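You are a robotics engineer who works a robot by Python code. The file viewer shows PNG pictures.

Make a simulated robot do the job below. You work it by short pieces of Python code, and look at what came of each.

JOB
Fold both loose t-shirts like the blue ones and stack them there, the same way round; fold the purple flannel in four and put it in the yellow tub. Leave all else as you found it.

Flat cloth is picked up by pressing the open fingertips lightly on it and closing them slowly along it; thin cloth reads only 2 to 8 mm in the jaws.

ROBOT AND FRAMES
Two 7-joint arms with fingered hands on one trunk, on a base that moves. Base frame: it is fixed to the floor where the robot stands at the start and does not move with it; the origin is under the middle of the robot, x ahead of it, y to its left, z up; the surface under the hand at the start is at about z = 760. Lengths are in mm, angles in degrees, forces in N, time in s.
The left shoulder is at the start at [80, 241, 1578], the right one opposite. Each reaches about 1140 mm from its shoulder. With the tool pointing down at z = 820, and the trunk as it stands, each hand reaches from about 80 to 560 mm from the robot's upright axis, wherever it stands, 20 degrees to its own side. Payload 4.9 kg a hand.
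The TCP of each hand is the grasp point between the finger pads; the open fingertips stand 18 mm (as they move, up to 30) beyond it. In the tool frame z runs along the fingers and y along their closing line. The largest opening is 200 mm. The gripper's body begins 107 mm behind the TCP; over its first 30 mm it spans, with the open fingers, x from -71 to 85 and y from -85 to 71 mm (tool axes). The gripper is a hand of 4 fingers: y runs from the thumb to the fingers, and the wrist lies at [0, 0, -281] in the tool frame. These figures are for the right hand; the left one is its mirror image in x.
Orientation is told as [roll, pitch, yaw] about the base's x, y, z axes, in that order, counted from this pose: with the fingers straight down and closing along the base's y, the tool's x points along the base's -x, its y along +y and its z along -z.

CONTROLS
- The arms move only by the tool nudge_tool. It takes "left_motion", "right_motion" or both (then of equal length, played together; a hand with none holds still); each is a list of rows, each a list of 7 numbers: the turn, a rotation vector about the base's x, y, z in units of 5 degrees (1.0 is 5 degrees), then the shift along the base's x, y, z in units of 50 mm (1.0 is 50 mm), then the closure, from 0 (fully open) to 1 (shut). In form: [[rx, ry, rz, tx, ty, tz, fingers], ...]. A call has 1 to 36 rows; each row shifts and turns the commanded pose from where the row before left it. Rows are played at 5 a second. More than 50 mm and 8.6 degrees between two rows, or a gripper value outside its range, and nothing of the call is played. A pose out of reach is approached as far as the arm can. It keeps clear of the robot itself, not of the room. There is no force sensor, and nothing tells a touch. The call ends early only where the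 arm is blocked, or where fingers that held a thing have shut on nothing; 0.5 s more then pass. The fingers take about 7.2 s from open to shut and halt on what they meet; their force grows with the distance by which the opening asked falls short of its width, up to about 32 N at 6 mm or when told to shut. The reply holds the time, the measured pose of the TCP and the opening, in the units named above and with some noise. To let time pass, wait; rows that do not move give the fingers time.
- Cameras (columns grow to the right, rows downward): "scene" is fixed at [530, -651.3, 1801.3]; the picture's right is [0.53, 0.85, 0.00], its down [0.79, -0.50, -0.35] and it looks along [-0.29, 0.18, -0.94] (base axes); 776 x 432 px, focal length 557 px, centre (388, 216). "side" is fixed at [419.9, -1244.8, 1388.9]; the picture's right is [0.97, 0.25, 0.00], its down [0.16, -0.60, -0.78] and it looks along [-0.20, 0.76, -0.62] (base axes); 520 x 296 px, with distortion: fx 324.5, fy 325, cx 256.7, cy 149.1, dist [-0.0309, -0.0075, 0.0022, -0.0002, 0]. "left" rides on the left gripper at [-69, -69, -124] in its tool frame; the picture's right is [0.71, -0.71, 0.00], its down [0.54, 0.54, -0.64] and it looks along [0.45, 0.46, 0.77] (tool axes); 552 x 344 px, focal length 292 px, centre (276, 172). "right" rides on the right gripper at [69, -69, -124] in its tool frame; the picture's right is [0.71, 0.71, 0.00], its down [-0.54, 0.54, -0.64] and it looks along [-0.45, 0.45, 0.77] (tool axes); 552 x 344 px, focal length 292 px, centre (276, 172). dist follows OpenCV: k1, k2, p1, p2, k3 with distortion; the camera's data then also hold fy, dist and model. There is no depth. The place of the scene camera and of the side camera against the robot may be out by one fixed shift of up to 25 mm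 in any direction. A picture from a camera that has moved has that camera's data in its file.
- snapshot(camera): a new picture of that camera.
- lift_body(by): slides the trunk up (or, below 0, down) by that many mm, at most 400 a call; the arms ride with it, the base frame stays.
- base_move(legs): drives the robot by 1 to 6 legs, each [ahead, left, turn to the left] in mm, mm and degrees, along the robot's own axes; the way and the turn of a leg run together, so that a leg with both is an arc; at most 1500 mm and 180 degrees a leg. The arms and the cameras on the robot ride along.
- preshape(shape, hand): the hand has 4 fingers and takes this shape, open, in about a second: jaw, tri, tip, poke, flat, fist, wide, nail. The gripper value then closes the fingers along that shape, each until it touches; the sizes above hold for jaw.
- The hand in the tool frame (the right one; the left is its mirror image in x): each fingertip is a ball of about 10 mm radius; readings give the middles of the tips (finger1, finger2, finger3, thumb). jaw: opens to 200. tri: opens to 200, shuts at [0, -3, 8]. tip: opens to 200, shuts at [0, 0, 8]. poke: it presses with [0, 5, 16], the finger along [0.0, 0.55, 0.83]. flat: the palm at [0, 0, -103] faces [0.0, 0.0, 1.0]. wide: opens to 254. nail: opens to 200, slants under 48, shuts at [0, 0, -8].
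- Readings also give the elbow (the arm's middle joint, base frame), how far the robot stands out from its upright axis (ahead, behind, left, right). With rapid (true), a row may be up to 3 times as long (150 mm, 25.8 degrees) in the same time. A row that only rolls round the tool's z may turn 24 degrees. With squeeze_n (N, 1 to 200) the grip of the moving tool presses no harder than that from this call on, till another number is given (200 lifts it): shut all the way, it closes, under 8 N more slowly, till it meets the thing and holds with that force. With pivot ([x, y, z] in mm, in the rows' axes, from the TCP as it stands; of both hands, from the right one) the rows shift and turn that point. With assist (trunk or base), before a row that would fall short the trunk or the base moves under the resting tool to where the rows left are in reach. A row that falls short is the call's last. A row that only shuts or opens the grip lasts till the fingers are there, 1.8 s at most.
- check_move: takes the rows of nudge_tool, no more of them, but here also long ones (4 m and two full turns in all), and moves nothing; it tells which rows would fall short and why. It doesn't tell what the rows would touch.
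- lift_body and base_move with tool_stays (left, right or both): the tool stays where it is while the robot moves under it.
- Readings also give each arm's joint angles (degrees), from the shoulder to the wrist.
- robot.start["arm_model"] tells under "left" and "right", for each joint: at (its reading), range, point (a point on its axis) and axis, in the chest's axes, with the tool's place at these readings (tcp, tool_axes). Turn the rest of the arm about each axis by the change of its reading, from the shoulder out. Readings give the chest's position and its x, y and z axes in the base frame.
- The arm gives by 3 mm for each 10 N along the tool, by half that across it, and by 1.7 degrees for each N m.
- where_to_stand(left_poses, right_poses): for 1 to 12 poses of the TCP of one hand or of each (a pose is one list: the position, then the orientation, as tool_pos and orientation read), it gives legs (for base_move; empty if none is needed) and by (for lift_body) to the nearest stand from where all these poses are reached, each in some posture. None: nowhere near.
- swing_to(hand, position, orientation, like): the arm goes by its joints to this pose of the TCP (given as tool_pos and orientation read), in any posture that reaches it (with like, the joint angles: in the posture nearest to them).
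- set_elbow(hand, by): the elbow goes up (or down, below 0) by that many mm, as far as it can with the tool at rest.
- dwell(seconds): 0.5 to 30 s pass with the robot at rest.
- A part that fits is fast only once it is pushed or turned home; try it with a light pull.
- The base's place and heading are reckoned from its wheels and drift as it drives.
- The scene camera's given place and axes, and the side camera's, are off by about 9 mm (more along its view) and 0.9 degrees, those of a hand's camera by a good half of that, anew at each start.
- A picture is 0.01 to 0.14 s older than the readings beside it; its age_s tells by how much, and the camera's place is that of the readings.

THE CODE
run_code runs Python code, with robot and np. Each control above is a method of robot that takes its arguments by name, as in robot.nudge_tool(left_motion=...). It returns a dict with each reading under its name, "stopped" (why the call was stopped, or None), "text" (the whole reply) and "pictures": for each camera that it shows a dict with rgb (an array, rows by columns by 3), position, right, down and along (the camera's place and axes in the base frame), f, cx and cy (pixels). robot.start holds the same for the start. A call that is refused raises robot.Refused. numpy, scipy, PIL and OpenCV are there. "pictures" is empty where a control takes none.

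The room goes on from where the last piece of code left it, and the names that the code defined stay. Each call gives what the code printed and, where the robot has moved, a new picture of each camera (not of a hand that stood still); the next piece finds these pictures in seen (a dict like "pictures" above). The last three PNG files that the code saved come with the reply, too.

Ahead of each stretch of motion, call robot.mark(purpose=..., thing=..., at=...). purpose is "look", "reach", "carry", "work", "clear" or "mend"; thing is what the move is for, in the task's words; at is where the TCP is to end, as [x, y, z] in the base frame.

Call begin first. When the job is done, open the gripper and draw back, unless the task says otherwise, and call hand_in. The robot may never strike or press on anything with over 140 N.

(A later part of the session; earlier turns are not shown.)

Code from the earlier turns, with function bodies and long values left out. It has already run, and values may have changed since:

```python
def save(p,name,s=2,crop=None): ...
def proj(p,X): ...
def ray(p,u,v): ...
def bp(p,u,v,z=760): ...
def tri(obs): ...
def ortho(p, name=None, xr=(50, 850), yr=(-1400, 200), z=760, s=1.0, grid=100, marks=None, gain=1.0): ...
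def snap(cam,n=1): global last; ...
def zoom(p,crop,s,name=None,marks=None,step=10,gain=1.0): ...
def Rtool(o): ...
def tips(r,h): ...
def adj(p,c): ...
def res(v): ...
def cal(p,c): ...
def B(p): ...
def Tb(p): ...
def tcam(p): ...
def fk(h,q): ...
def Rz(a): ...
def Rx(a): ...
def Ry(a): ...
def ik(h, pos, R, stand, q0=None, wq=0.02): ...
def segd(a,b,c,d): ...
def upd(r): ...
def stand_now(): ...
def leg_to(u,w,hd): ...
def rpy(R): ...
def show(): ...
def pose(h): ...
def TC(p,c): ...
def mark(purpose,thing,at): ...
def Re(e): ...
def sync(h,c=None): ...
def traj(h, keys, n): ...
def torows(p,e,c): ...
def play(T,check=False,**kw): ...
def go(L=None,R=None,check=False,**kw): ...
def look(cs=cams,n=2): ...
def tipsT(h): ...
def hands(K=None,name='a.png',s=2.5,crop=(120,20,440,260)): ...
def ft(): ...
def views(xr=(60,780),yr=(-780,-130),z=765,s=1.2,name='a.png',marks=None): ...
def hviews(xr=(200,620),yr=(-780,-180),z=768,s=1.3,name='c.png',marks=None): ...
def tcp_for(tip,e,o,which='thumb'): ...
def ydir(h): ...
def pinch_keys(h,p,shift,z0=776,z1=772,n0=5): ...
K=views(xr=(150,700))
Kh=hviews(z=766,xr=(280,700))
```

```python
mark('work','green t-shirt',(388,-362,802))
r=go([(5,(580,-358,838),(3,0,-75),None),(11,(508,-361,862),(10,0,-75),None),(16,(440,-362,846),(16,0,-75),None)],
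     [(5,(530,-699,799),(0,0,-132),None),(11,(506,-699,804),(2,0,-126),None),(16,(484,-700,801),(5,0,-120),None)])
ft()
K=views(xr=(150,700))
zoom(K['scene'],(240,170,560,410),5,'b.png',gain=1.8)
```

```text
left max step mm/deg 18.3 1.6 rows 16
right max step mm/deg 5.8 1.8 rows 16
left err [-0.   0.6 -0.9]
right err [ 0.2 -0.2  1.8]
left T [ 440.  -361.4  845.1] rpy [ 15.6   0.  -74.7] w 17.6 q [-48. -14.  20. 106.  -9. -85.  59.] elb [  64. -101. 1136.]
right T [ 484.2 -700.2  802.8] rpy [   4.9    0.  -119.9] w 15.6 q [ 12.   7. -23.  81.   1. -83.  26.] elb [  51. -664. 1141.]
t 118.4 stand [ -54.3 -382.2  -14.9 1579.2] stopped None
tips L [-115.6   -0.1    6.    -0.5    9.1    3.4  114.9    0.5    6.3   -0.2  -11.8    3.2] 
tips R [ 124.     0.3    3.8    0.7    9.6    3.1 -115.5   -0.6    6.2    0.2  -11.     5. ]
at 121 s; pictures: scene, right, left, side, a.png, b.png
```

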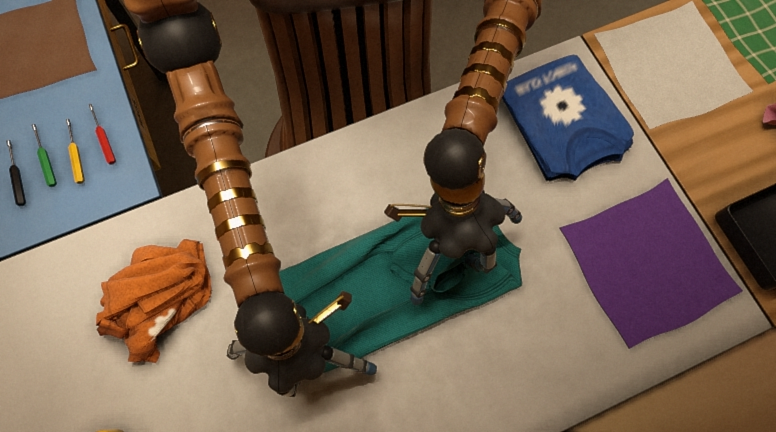

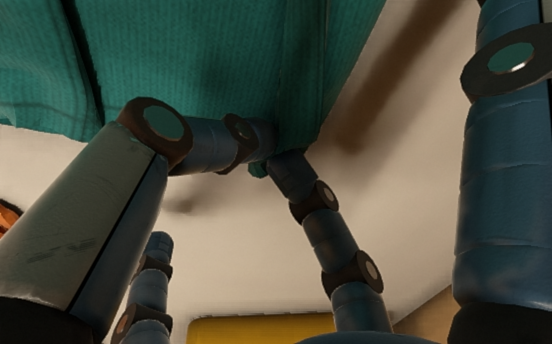

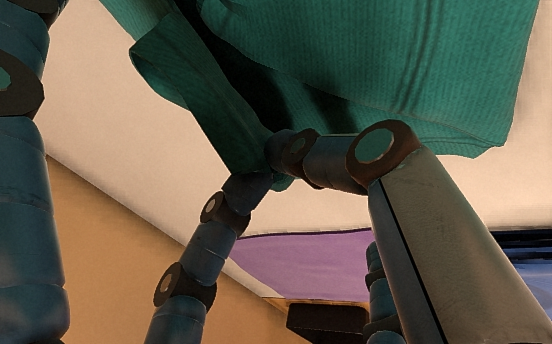

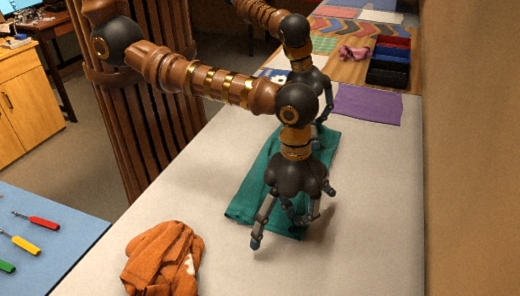

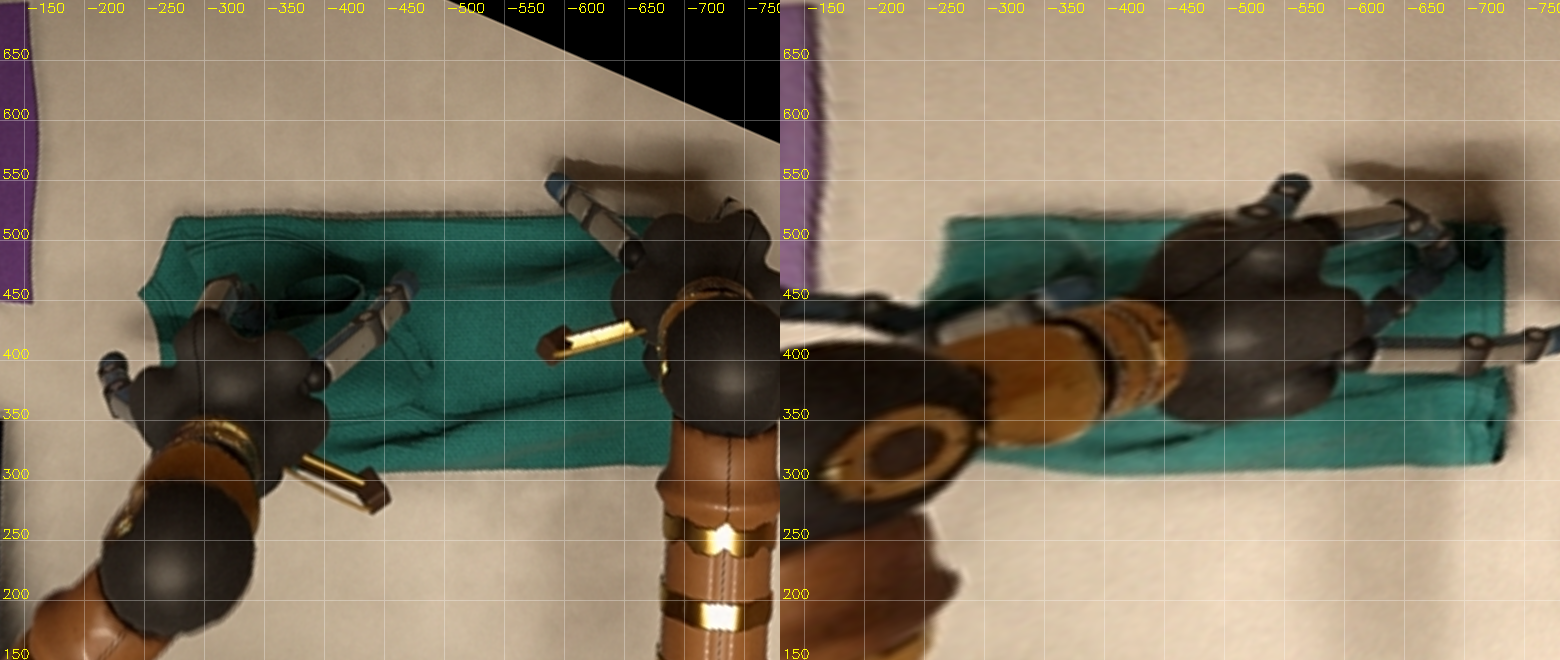

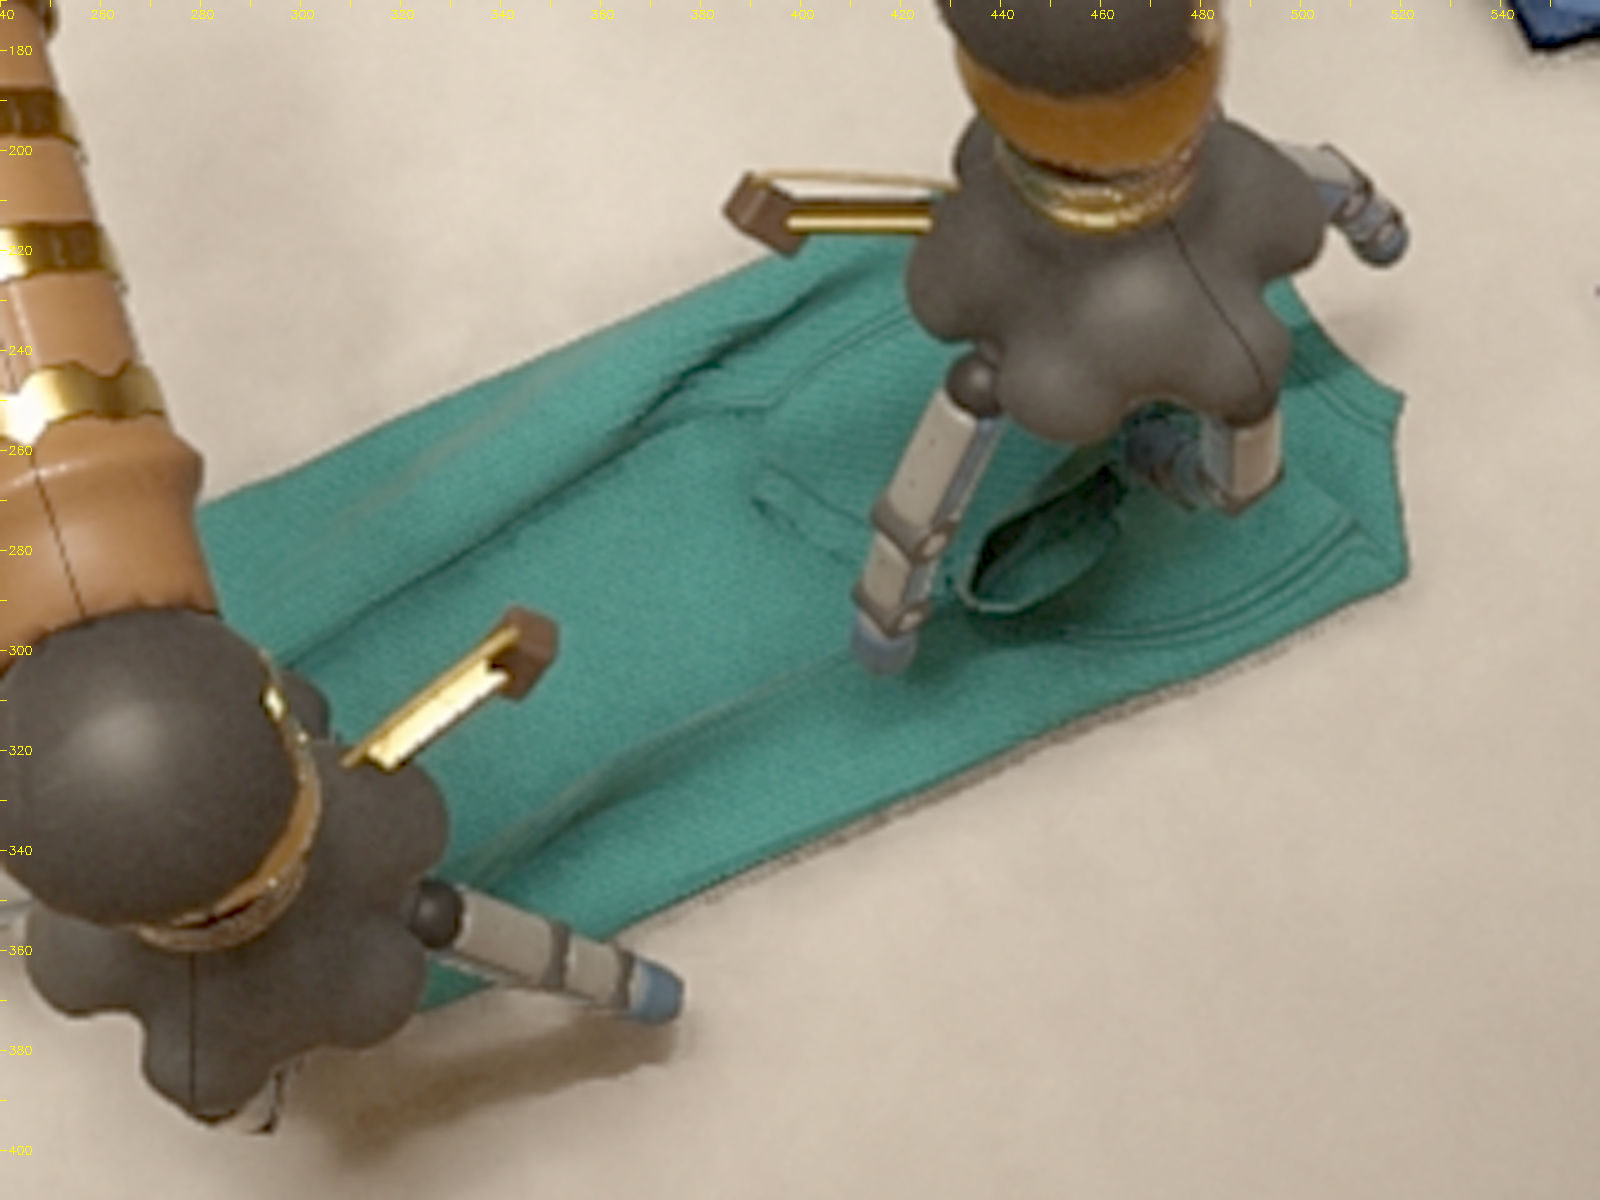

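```python
r=go([(4,(402,-362,828),(20,0,-75),None),(8,(380,-362,803),(22,0,-75),None)],
     [(4,(468,-703,798),(7,0,-117),None),(8,(456,-705,793),(8,0,-115),None)])
ft()
K=views(xr=(150,700))
zoom(K['scene'],(240,170,560,410),5,'b.png',gain=1.8)
```

```text
left max step mm/deg 13.9 1.3 rows 8
right max step mm/deg 5.5 1.2 rows 8
left err [ 0.3  0.5 -0.5]
right err [-0.7  0.1  1.6]
left T [ 380.3 -361.5  802.5] rpy [ 21.8  -0.1 -75.1] w 17.6 q [-50. -20.  11. 104. -17. -77.  73.] elb [  42.  -62. 1146.]
right T [ 455.3 -704.9  794.6] rpy [   7.9    0.  -114.8] w 15.6 q [ 14.   2. -22.  86.  -2. -80.  19.] elb [  11. -646. 1133.]
t 127.3 stand [ -54.3 -382.2  -14.9 1579.2] stopped None
tips L [-115.6   -0.1    6.    -0.5    9.1    3.4  114.9    0.5    6.3   -0.2  -11.8    3.2] 
tips R [ 124.     0.3    3.8    0.7    9.6    3.1 -115.5   -0.6    6.2    0.2  -11.     5. ]
at 130 s; pictures: scene, right, left, side, a.png, b.png
```

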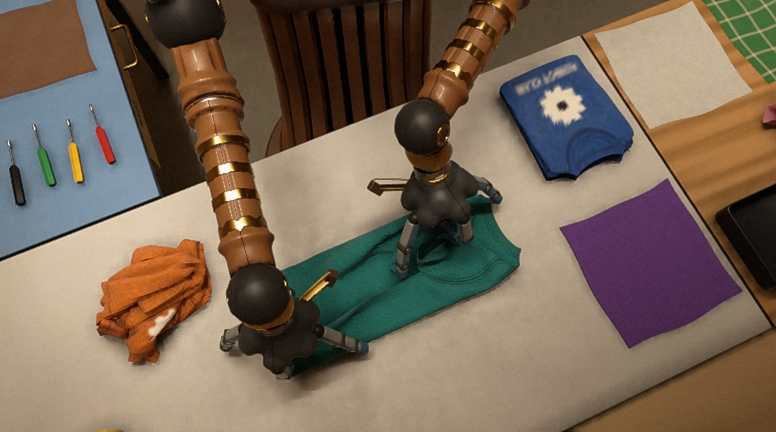

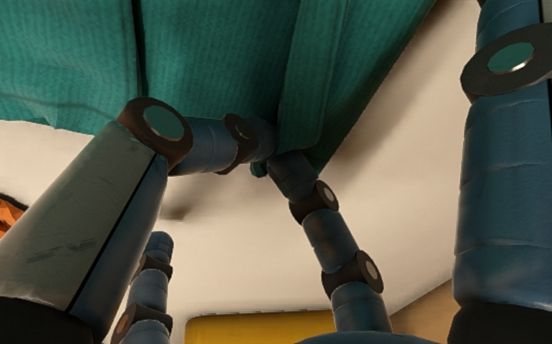

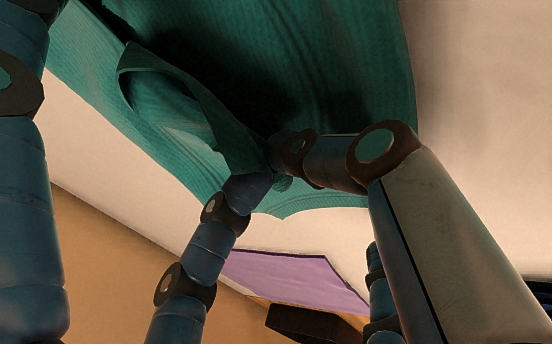

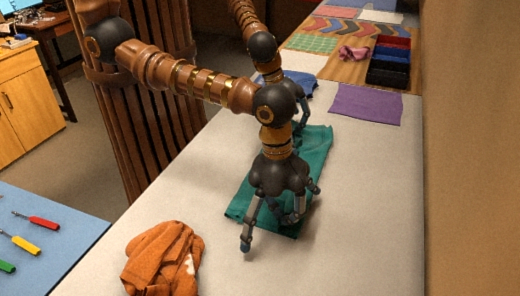

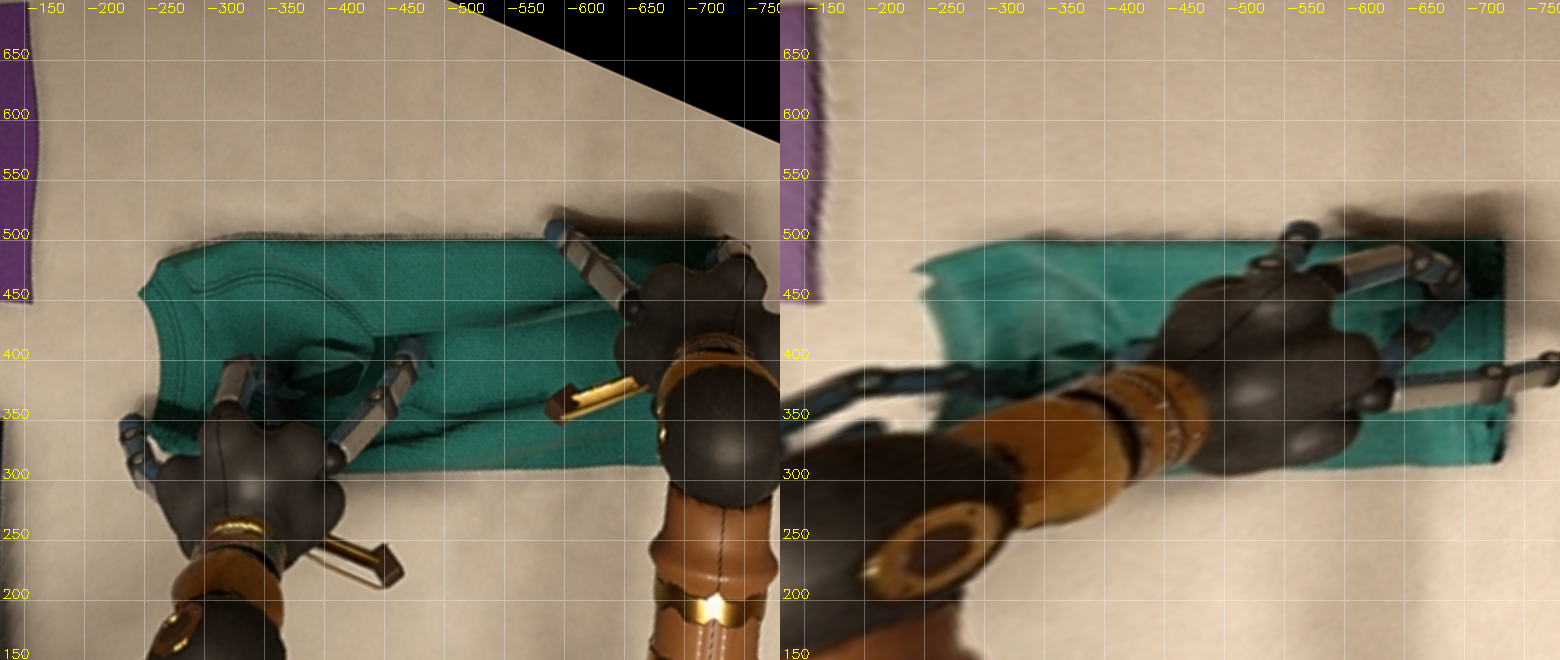

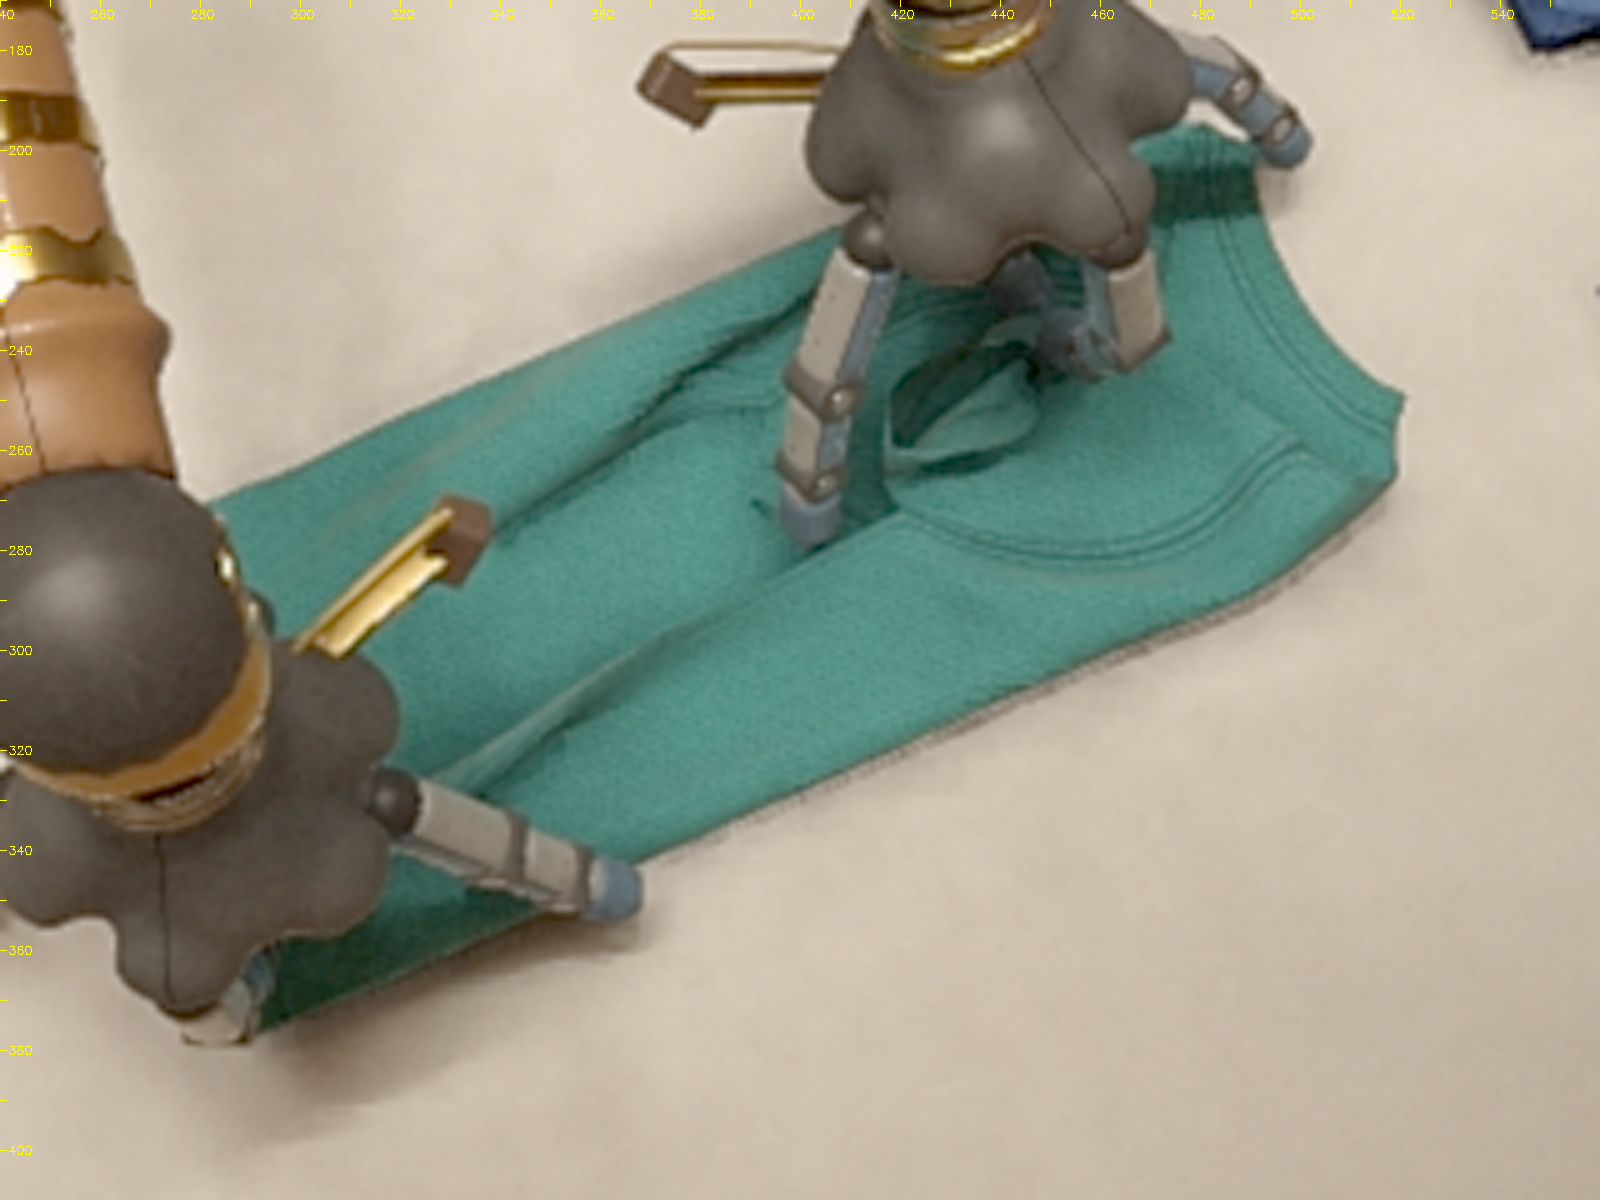

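```python
mark('clear','green t-shirt',(335,-362,800))
r=go([(2,(380,-362,800),None,None),(6,None,None,0.88),(12,(335,-362,800),(18,0,-78),0.82),(18,(335,-420,860),(8,0,-100),0.8)],
     [(2,(455,-705,792),None,None),(6,None,None,0.88),(12,(405,-705,792),(8,0,-115),0.82),(18,(385,-760,870),(0,0,-105),0.8)])
K=views(xr=(150,700))
zoom(K['scene'],(240,170,560,410),5,'b.png',gain=1.8)
zoom(K['side'],(200,100,360,250),7,'c.png',gain=1.6)
```

```text
left max step mm/deg 20.1 5.7 rows 18
right max step mm/deg 23.3 3.1 rows 18
left err [-0.2  0.3 -0.2]
right err [-0.6 -0.6  1.7]
left T [ 334.8 -419.7  859.8] rpy [   7.9    0.1 -100.1] w 39.6 q [-54. -18.  15. 112.  -1. -90.  45.] elb [  59.  -77. 1140.]
right T [ 384.4 -760.6  871.7] rpy [   0.     0.2 -104.9] w 40.4 q [ 18.  -2. -15. 100.  -0. -99.  -3.] elb [ -12. -641. 1131.]
t 134.9 stand [ -54.3 -382.2  -14.9 1578.9] stopped None
at 135 s; pictures: scene, right, left, side, a.png, b.png, c.png
```

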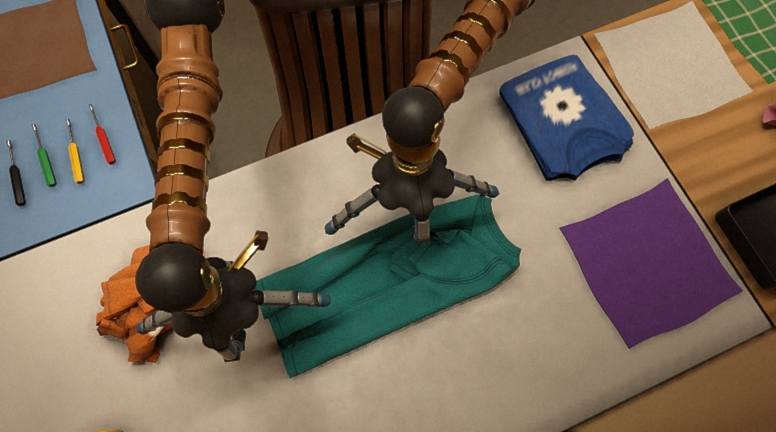

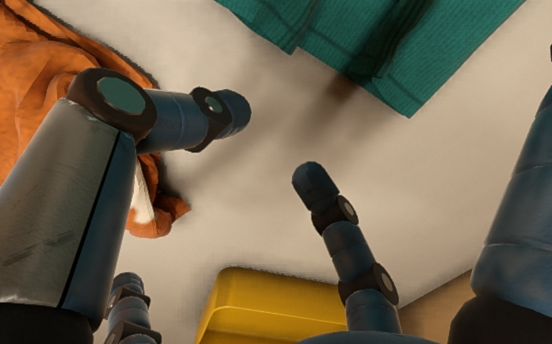

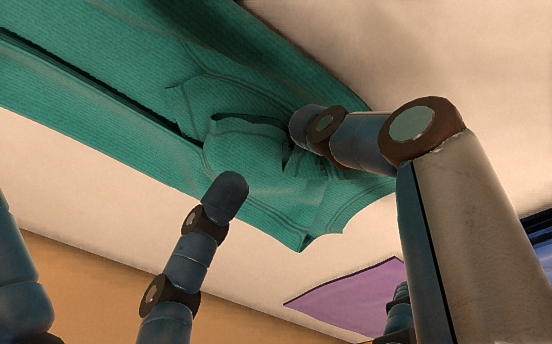

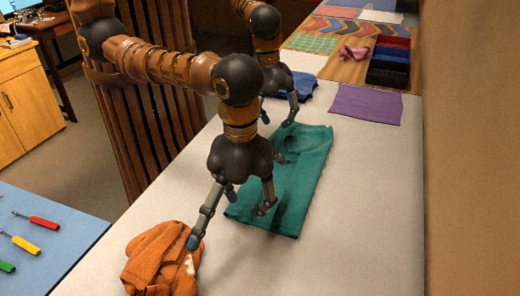

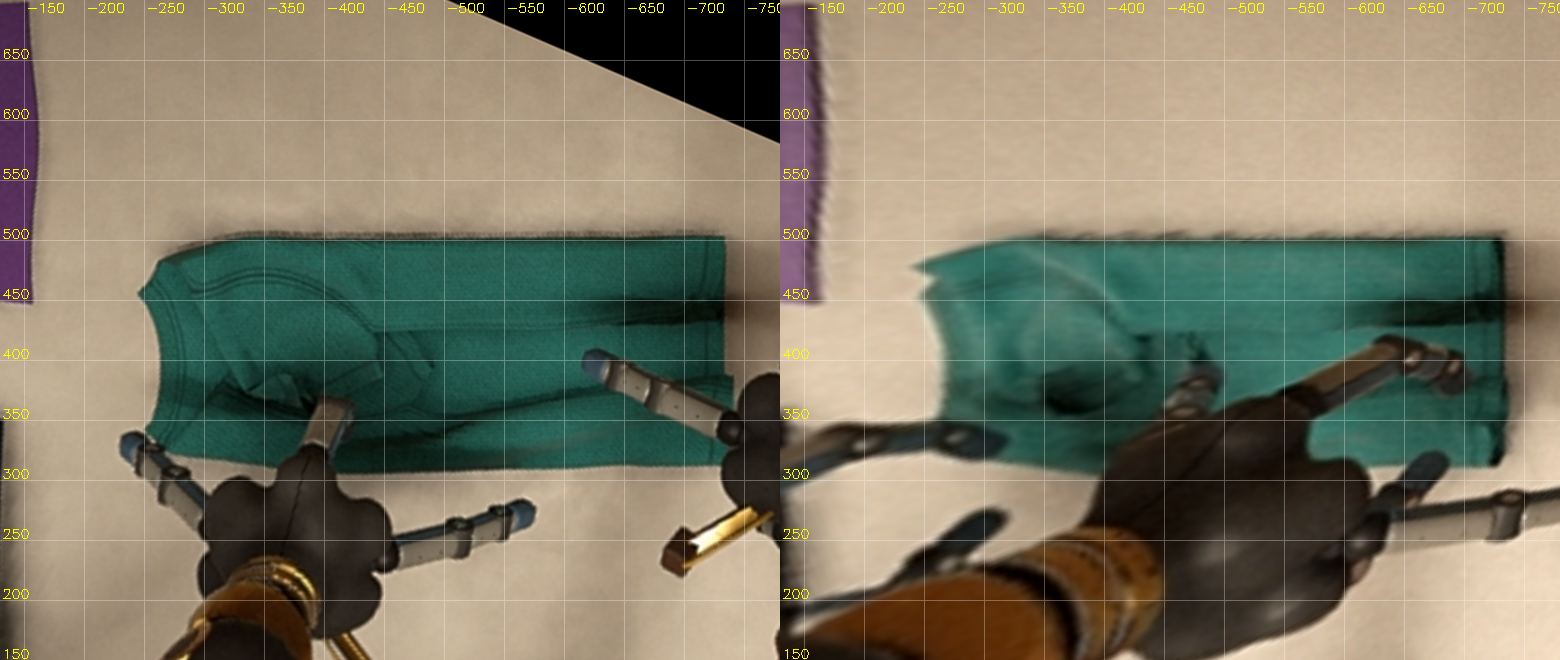

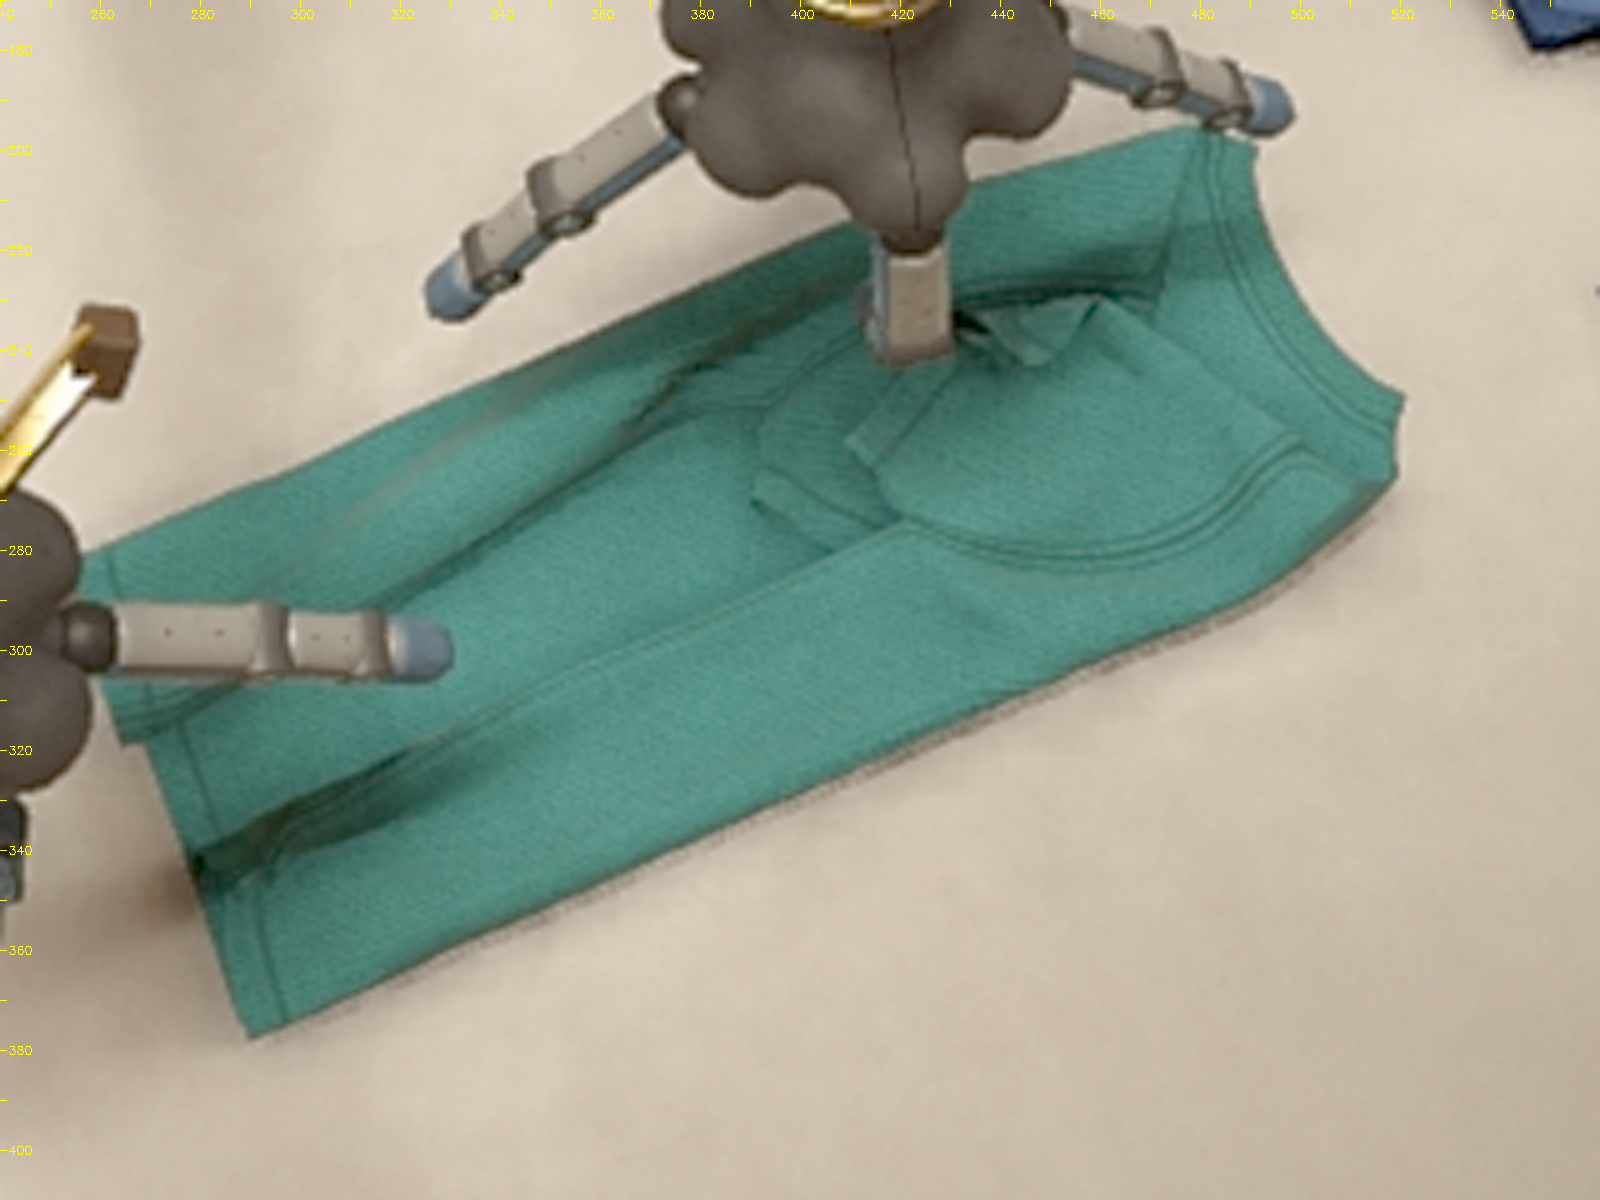

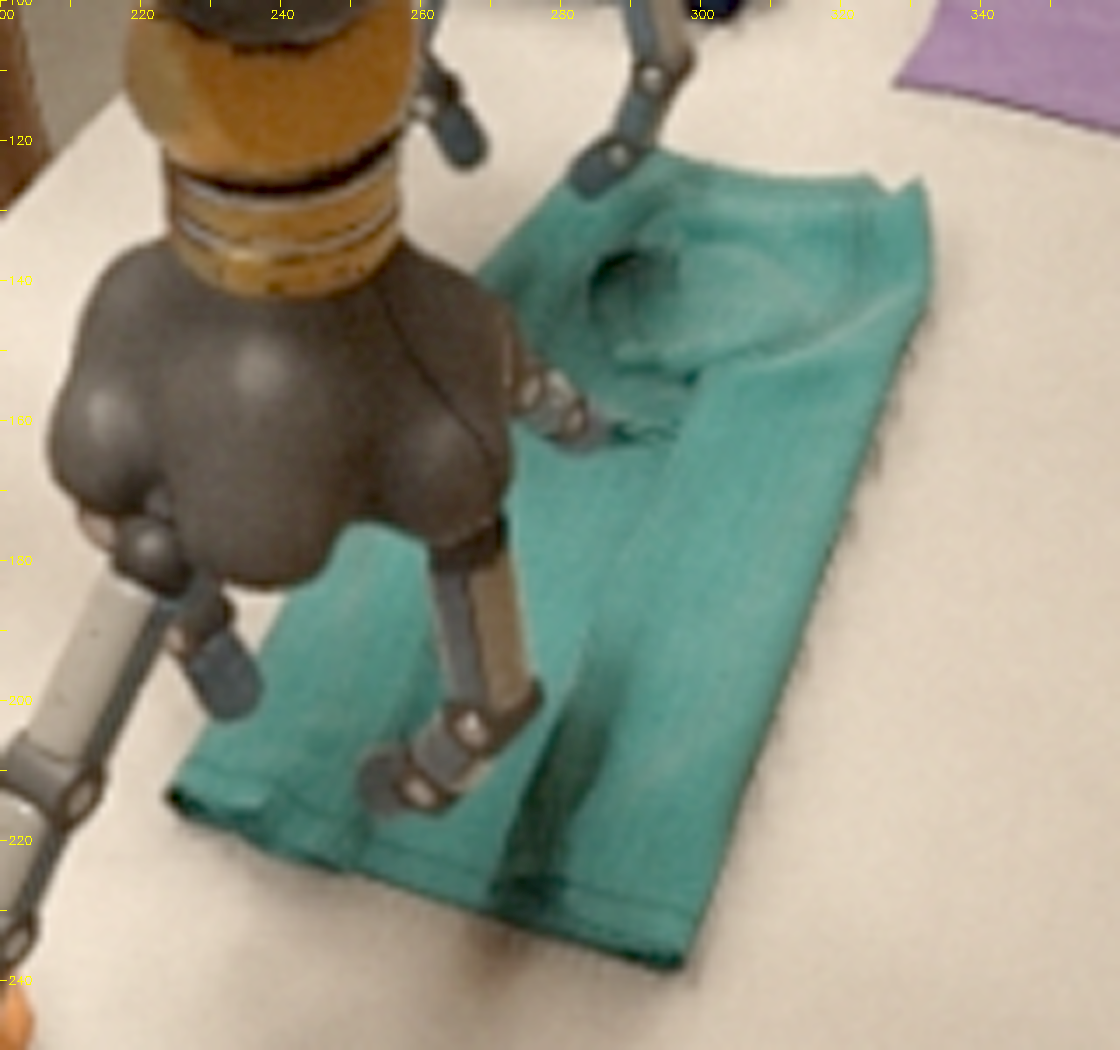

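```python
mark('reach','green t-shirt',(406,-696,812))
r=go([(9,(375,-570,865),(0,0,-143),0.74),(19,(406,-696,815),(0,0,-180),0.74)],
     [(7,(350,-900,925),(0,0,-85),0.8),(15,(320,-990,960),(0,0,-60),0.8)])
Kh=look(['left','right'])
ortho(Kh['left'],'a.png',xr=(290,520),yr=(-790,-600),z=766,s=3.5,grid=20,marks=list(tipsT('left')),gain=1.4)
zoom(Kh['right'],(0,0,552,344),2.5,'b.png',gain=1.3)
KO=[Kh['right']]
```

```text
left max step mm/deg 23.0 6.5 rows 19
right max step mm/deg 29.5 4.1 rows 19
left err [-0.1  1.1  0. ]
right err [-0.5 -0.7  1.3]
left T [ 405.9 -694.9  815. ] rpy [  -0.1    0.  -179.8] w 51.6 q [-53.  23.  14.  61.  -6. -84. -35.] elb [ 174. -363. 1184.]
right T [ 319.5 -990.7  961.3] rpy [  0.2   0.  -60.1] w 40.4 q [  33.    8.   -3.  102.    1. -110.  -74.] elb [  30. -710. 1142.]
t 139.8 stand [ -54.3 -382.2  -14.9 1578.9] stopped None
at 140 s; pictures: scene, right, left, side, a.png, b.png
```

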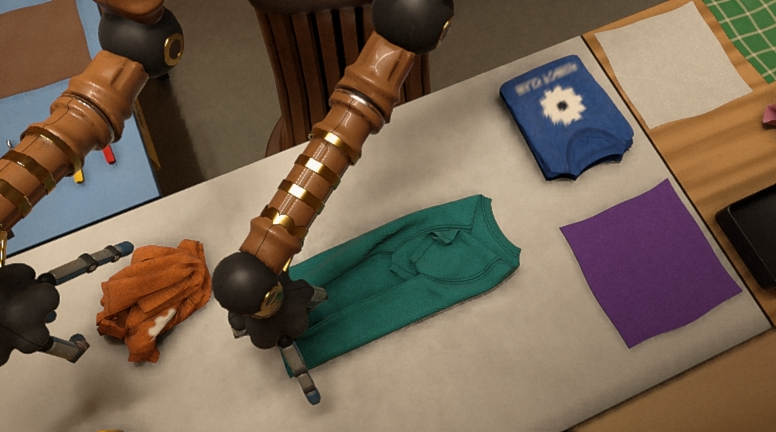

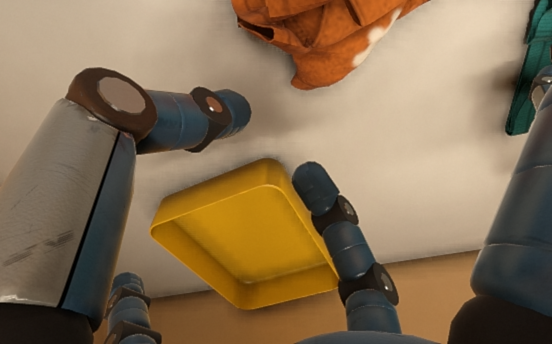

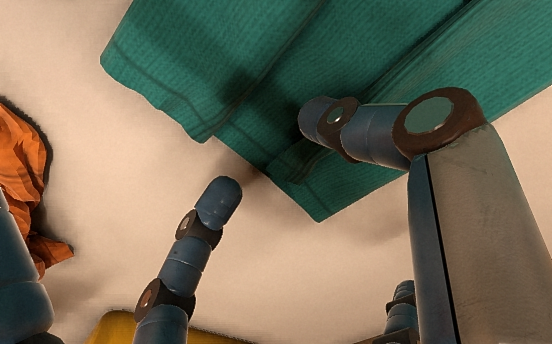

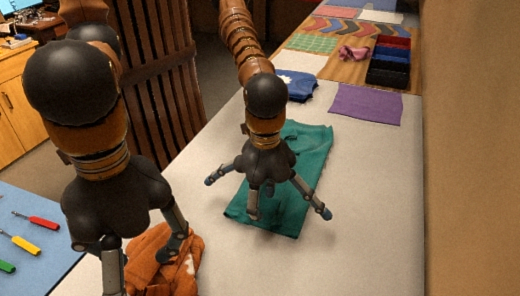

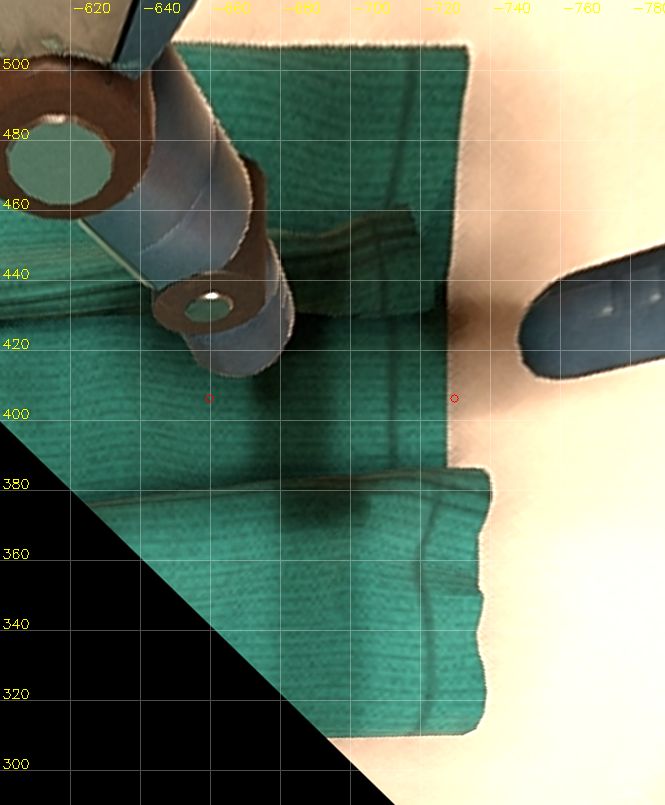

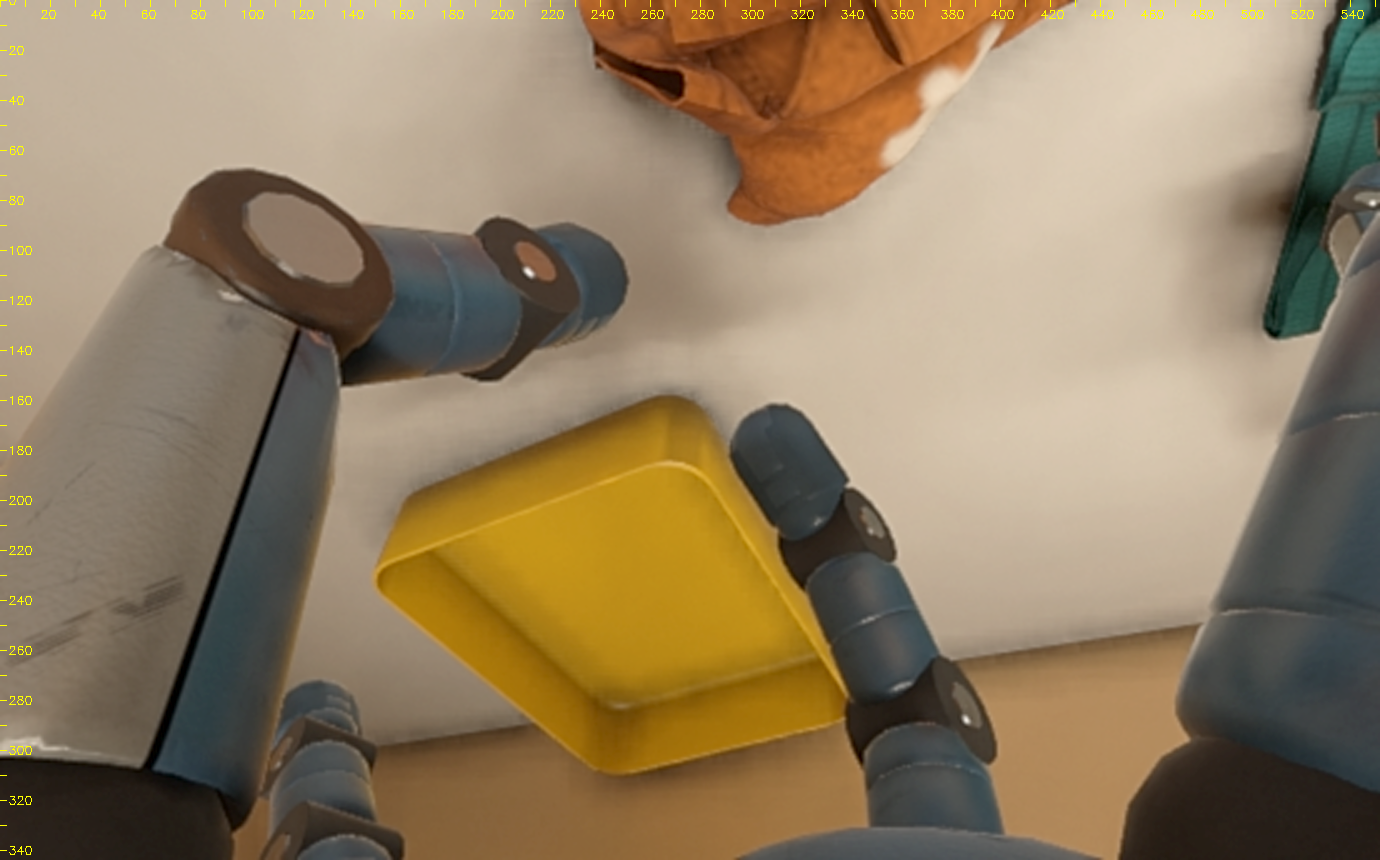

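```python
KTUB=Kh['right']
k=pinch_keys('left',(407,-691),-14); k[-1]=(22,None,None,1.0)
mark('reach','green t-shirt',(407,-677,774))
r=go(k,squeeze_n=10)
ft()
Kh=look(['left','side'])
zoom(Kh['left'],(60,20,460,300),3,'a.png',gain=1.8)
zoom(Kh['side'],(200,150,340,250),9,'c.png',gain=1.6)
```

```text
left max step mm/deg 11.2 0.0 rows 22
left err [0.6 0.5 2.9]
left T [ 407.6 -676.5  774.9] rpy [  -0.2    0.  -179.8] w 23.2 q [-51.  23.  14.  56.  -6. -78. -36.] elb [ 177. -356. 1181.]
right T [ 319.4 -990.5  961.5] rpy [  0.2   0.  -60.1] w 40.4 q [  33.    8.   -3.  102.    1. -110.  -74.] elb [  30. -710. 1142.]
t 144.6 stand [ -54.3 -382.2  -14.9 1578.9] stopped None
tips L [-117.1   -0.1    5.8   -0.8    9.8    2.   116.3   -0.7    6.    -0.1  -12.3    2.7] 
tips R [ 146.6    0.   -13.7    0.6   30.     8.3 -146.4    0.1  -13.4    0.1  -28.2    8.3]
at 145 s; pictures: scene, left, side, a.png, c.png
```

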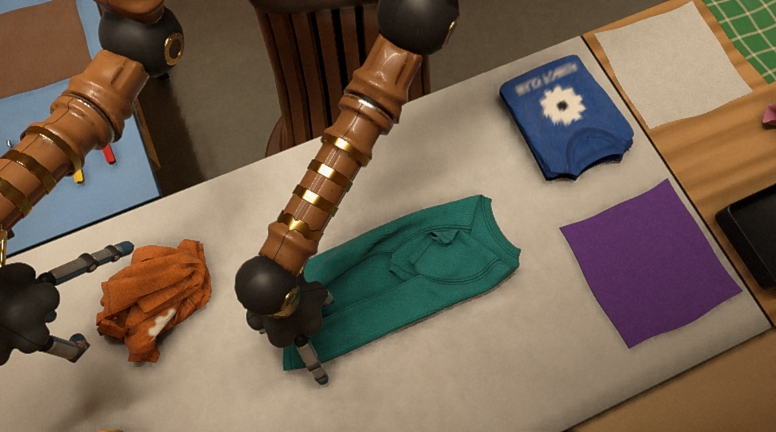

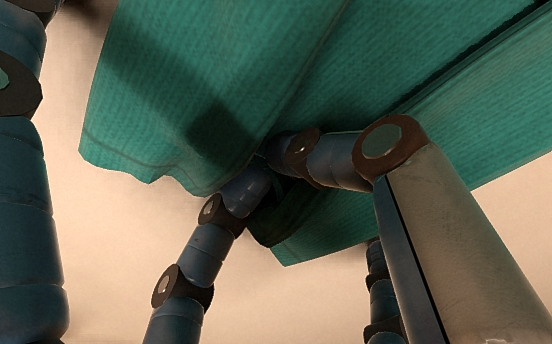

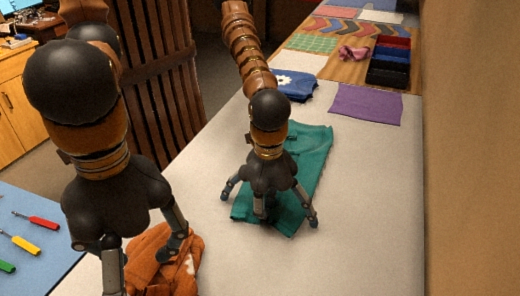

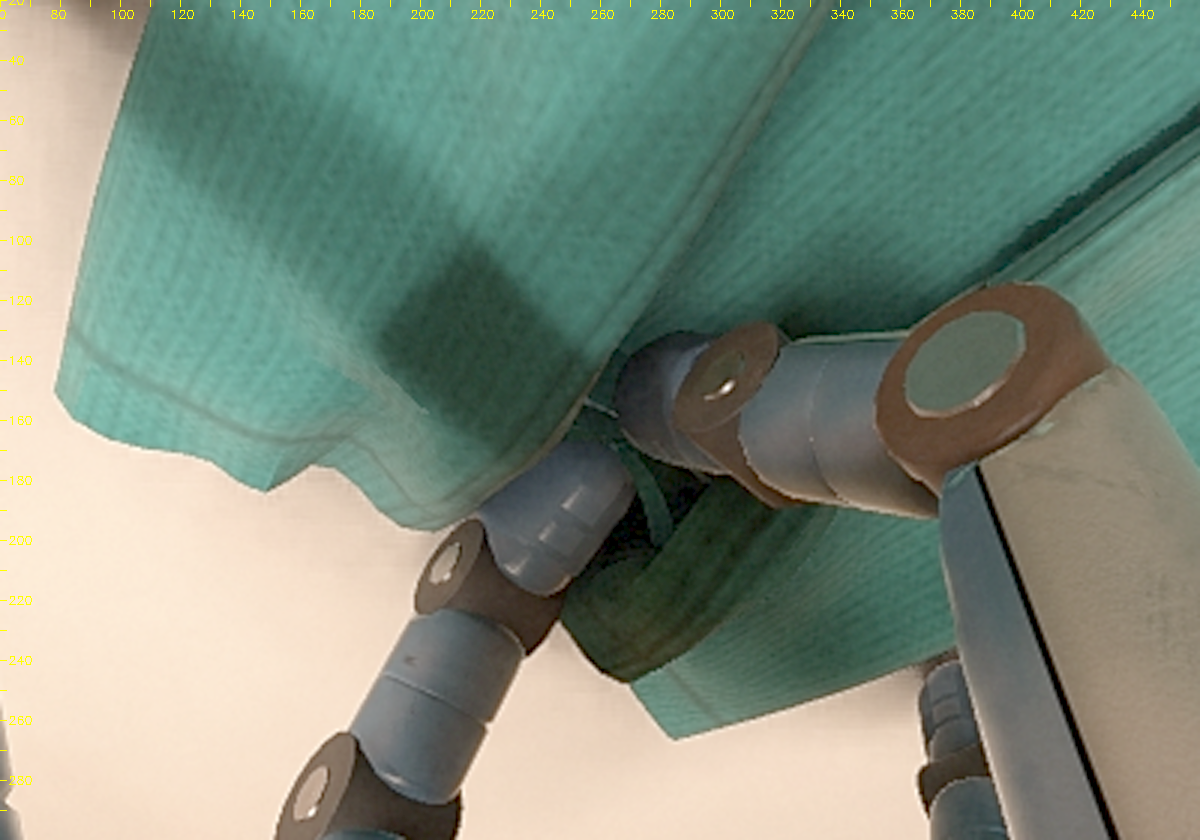

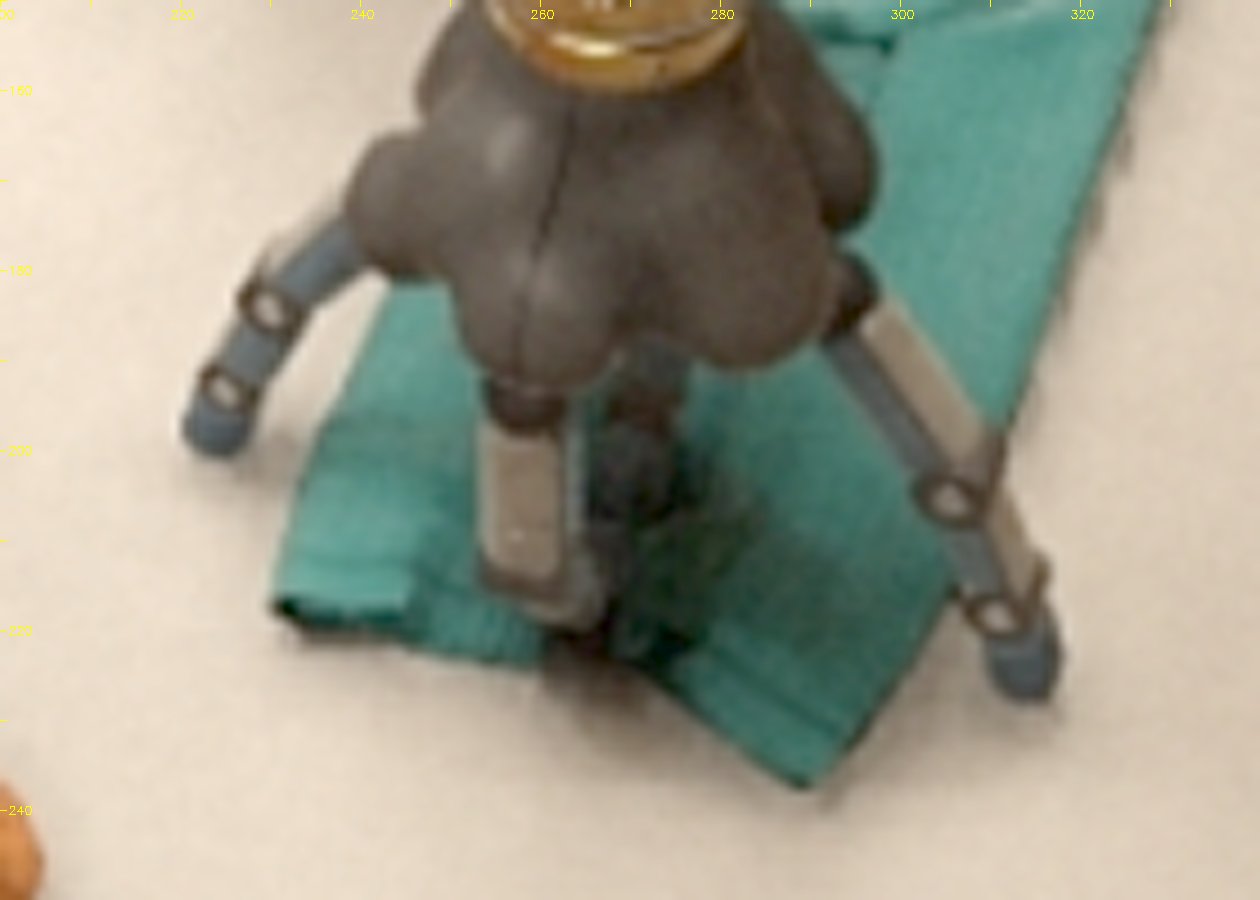

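```python
mark('work','green t-shirt',(406,-300,805))
r=go([(5,(407,-665,820),(-8,0,-180),None),(11,(406,-600,895),(-8,0,-180),None)])
ft()
K=look(['left','side','scene'])
zoom(K['left'],(0,0,552,344),2.5,'a.png',gain=1.8)
zoom(K['side'],(200,100,350,250),7,'c.png',gain=1.6)
zoom(K['scene'],(240,170,560,410),4,'b.png',gain=1.8)
```

```text
left max step mm/deg 22.4 2.4 rows 11
left err [-0.1  0.9  0.6]
left T [ 405.9 -599.1  895.6] rpy [  -7.8    0.2 -179.8] w 20.8 q [ -52.   15.   14.   84.   -9. -104.  -38.] elb [ 153. -308. 1157.]
right T [ 319.5 -990.8  961.3] rpy [  0.2   0.  -60.1] w 40.4 q [  33.    8.   -3.  102.    1. -110.  -74.] elb [  30. -710. 1142.]
t 147.3 stand [ -54.3 -382.2  -14.9 1578.9] stopped None
tips L [-115.6    0.2    6.    -0.3    8.1    1.6  116.3   -0.7    6.    -0.3  -11.9    4. ] 
tips R [ 146.6    0.   -13.7    0.6   30.     8.3 -146.4    0.1  -13.4    0.1  -28.2    8.3]
at 148 s; pictures: scene, left, side, a.png, c.png, b.png
```

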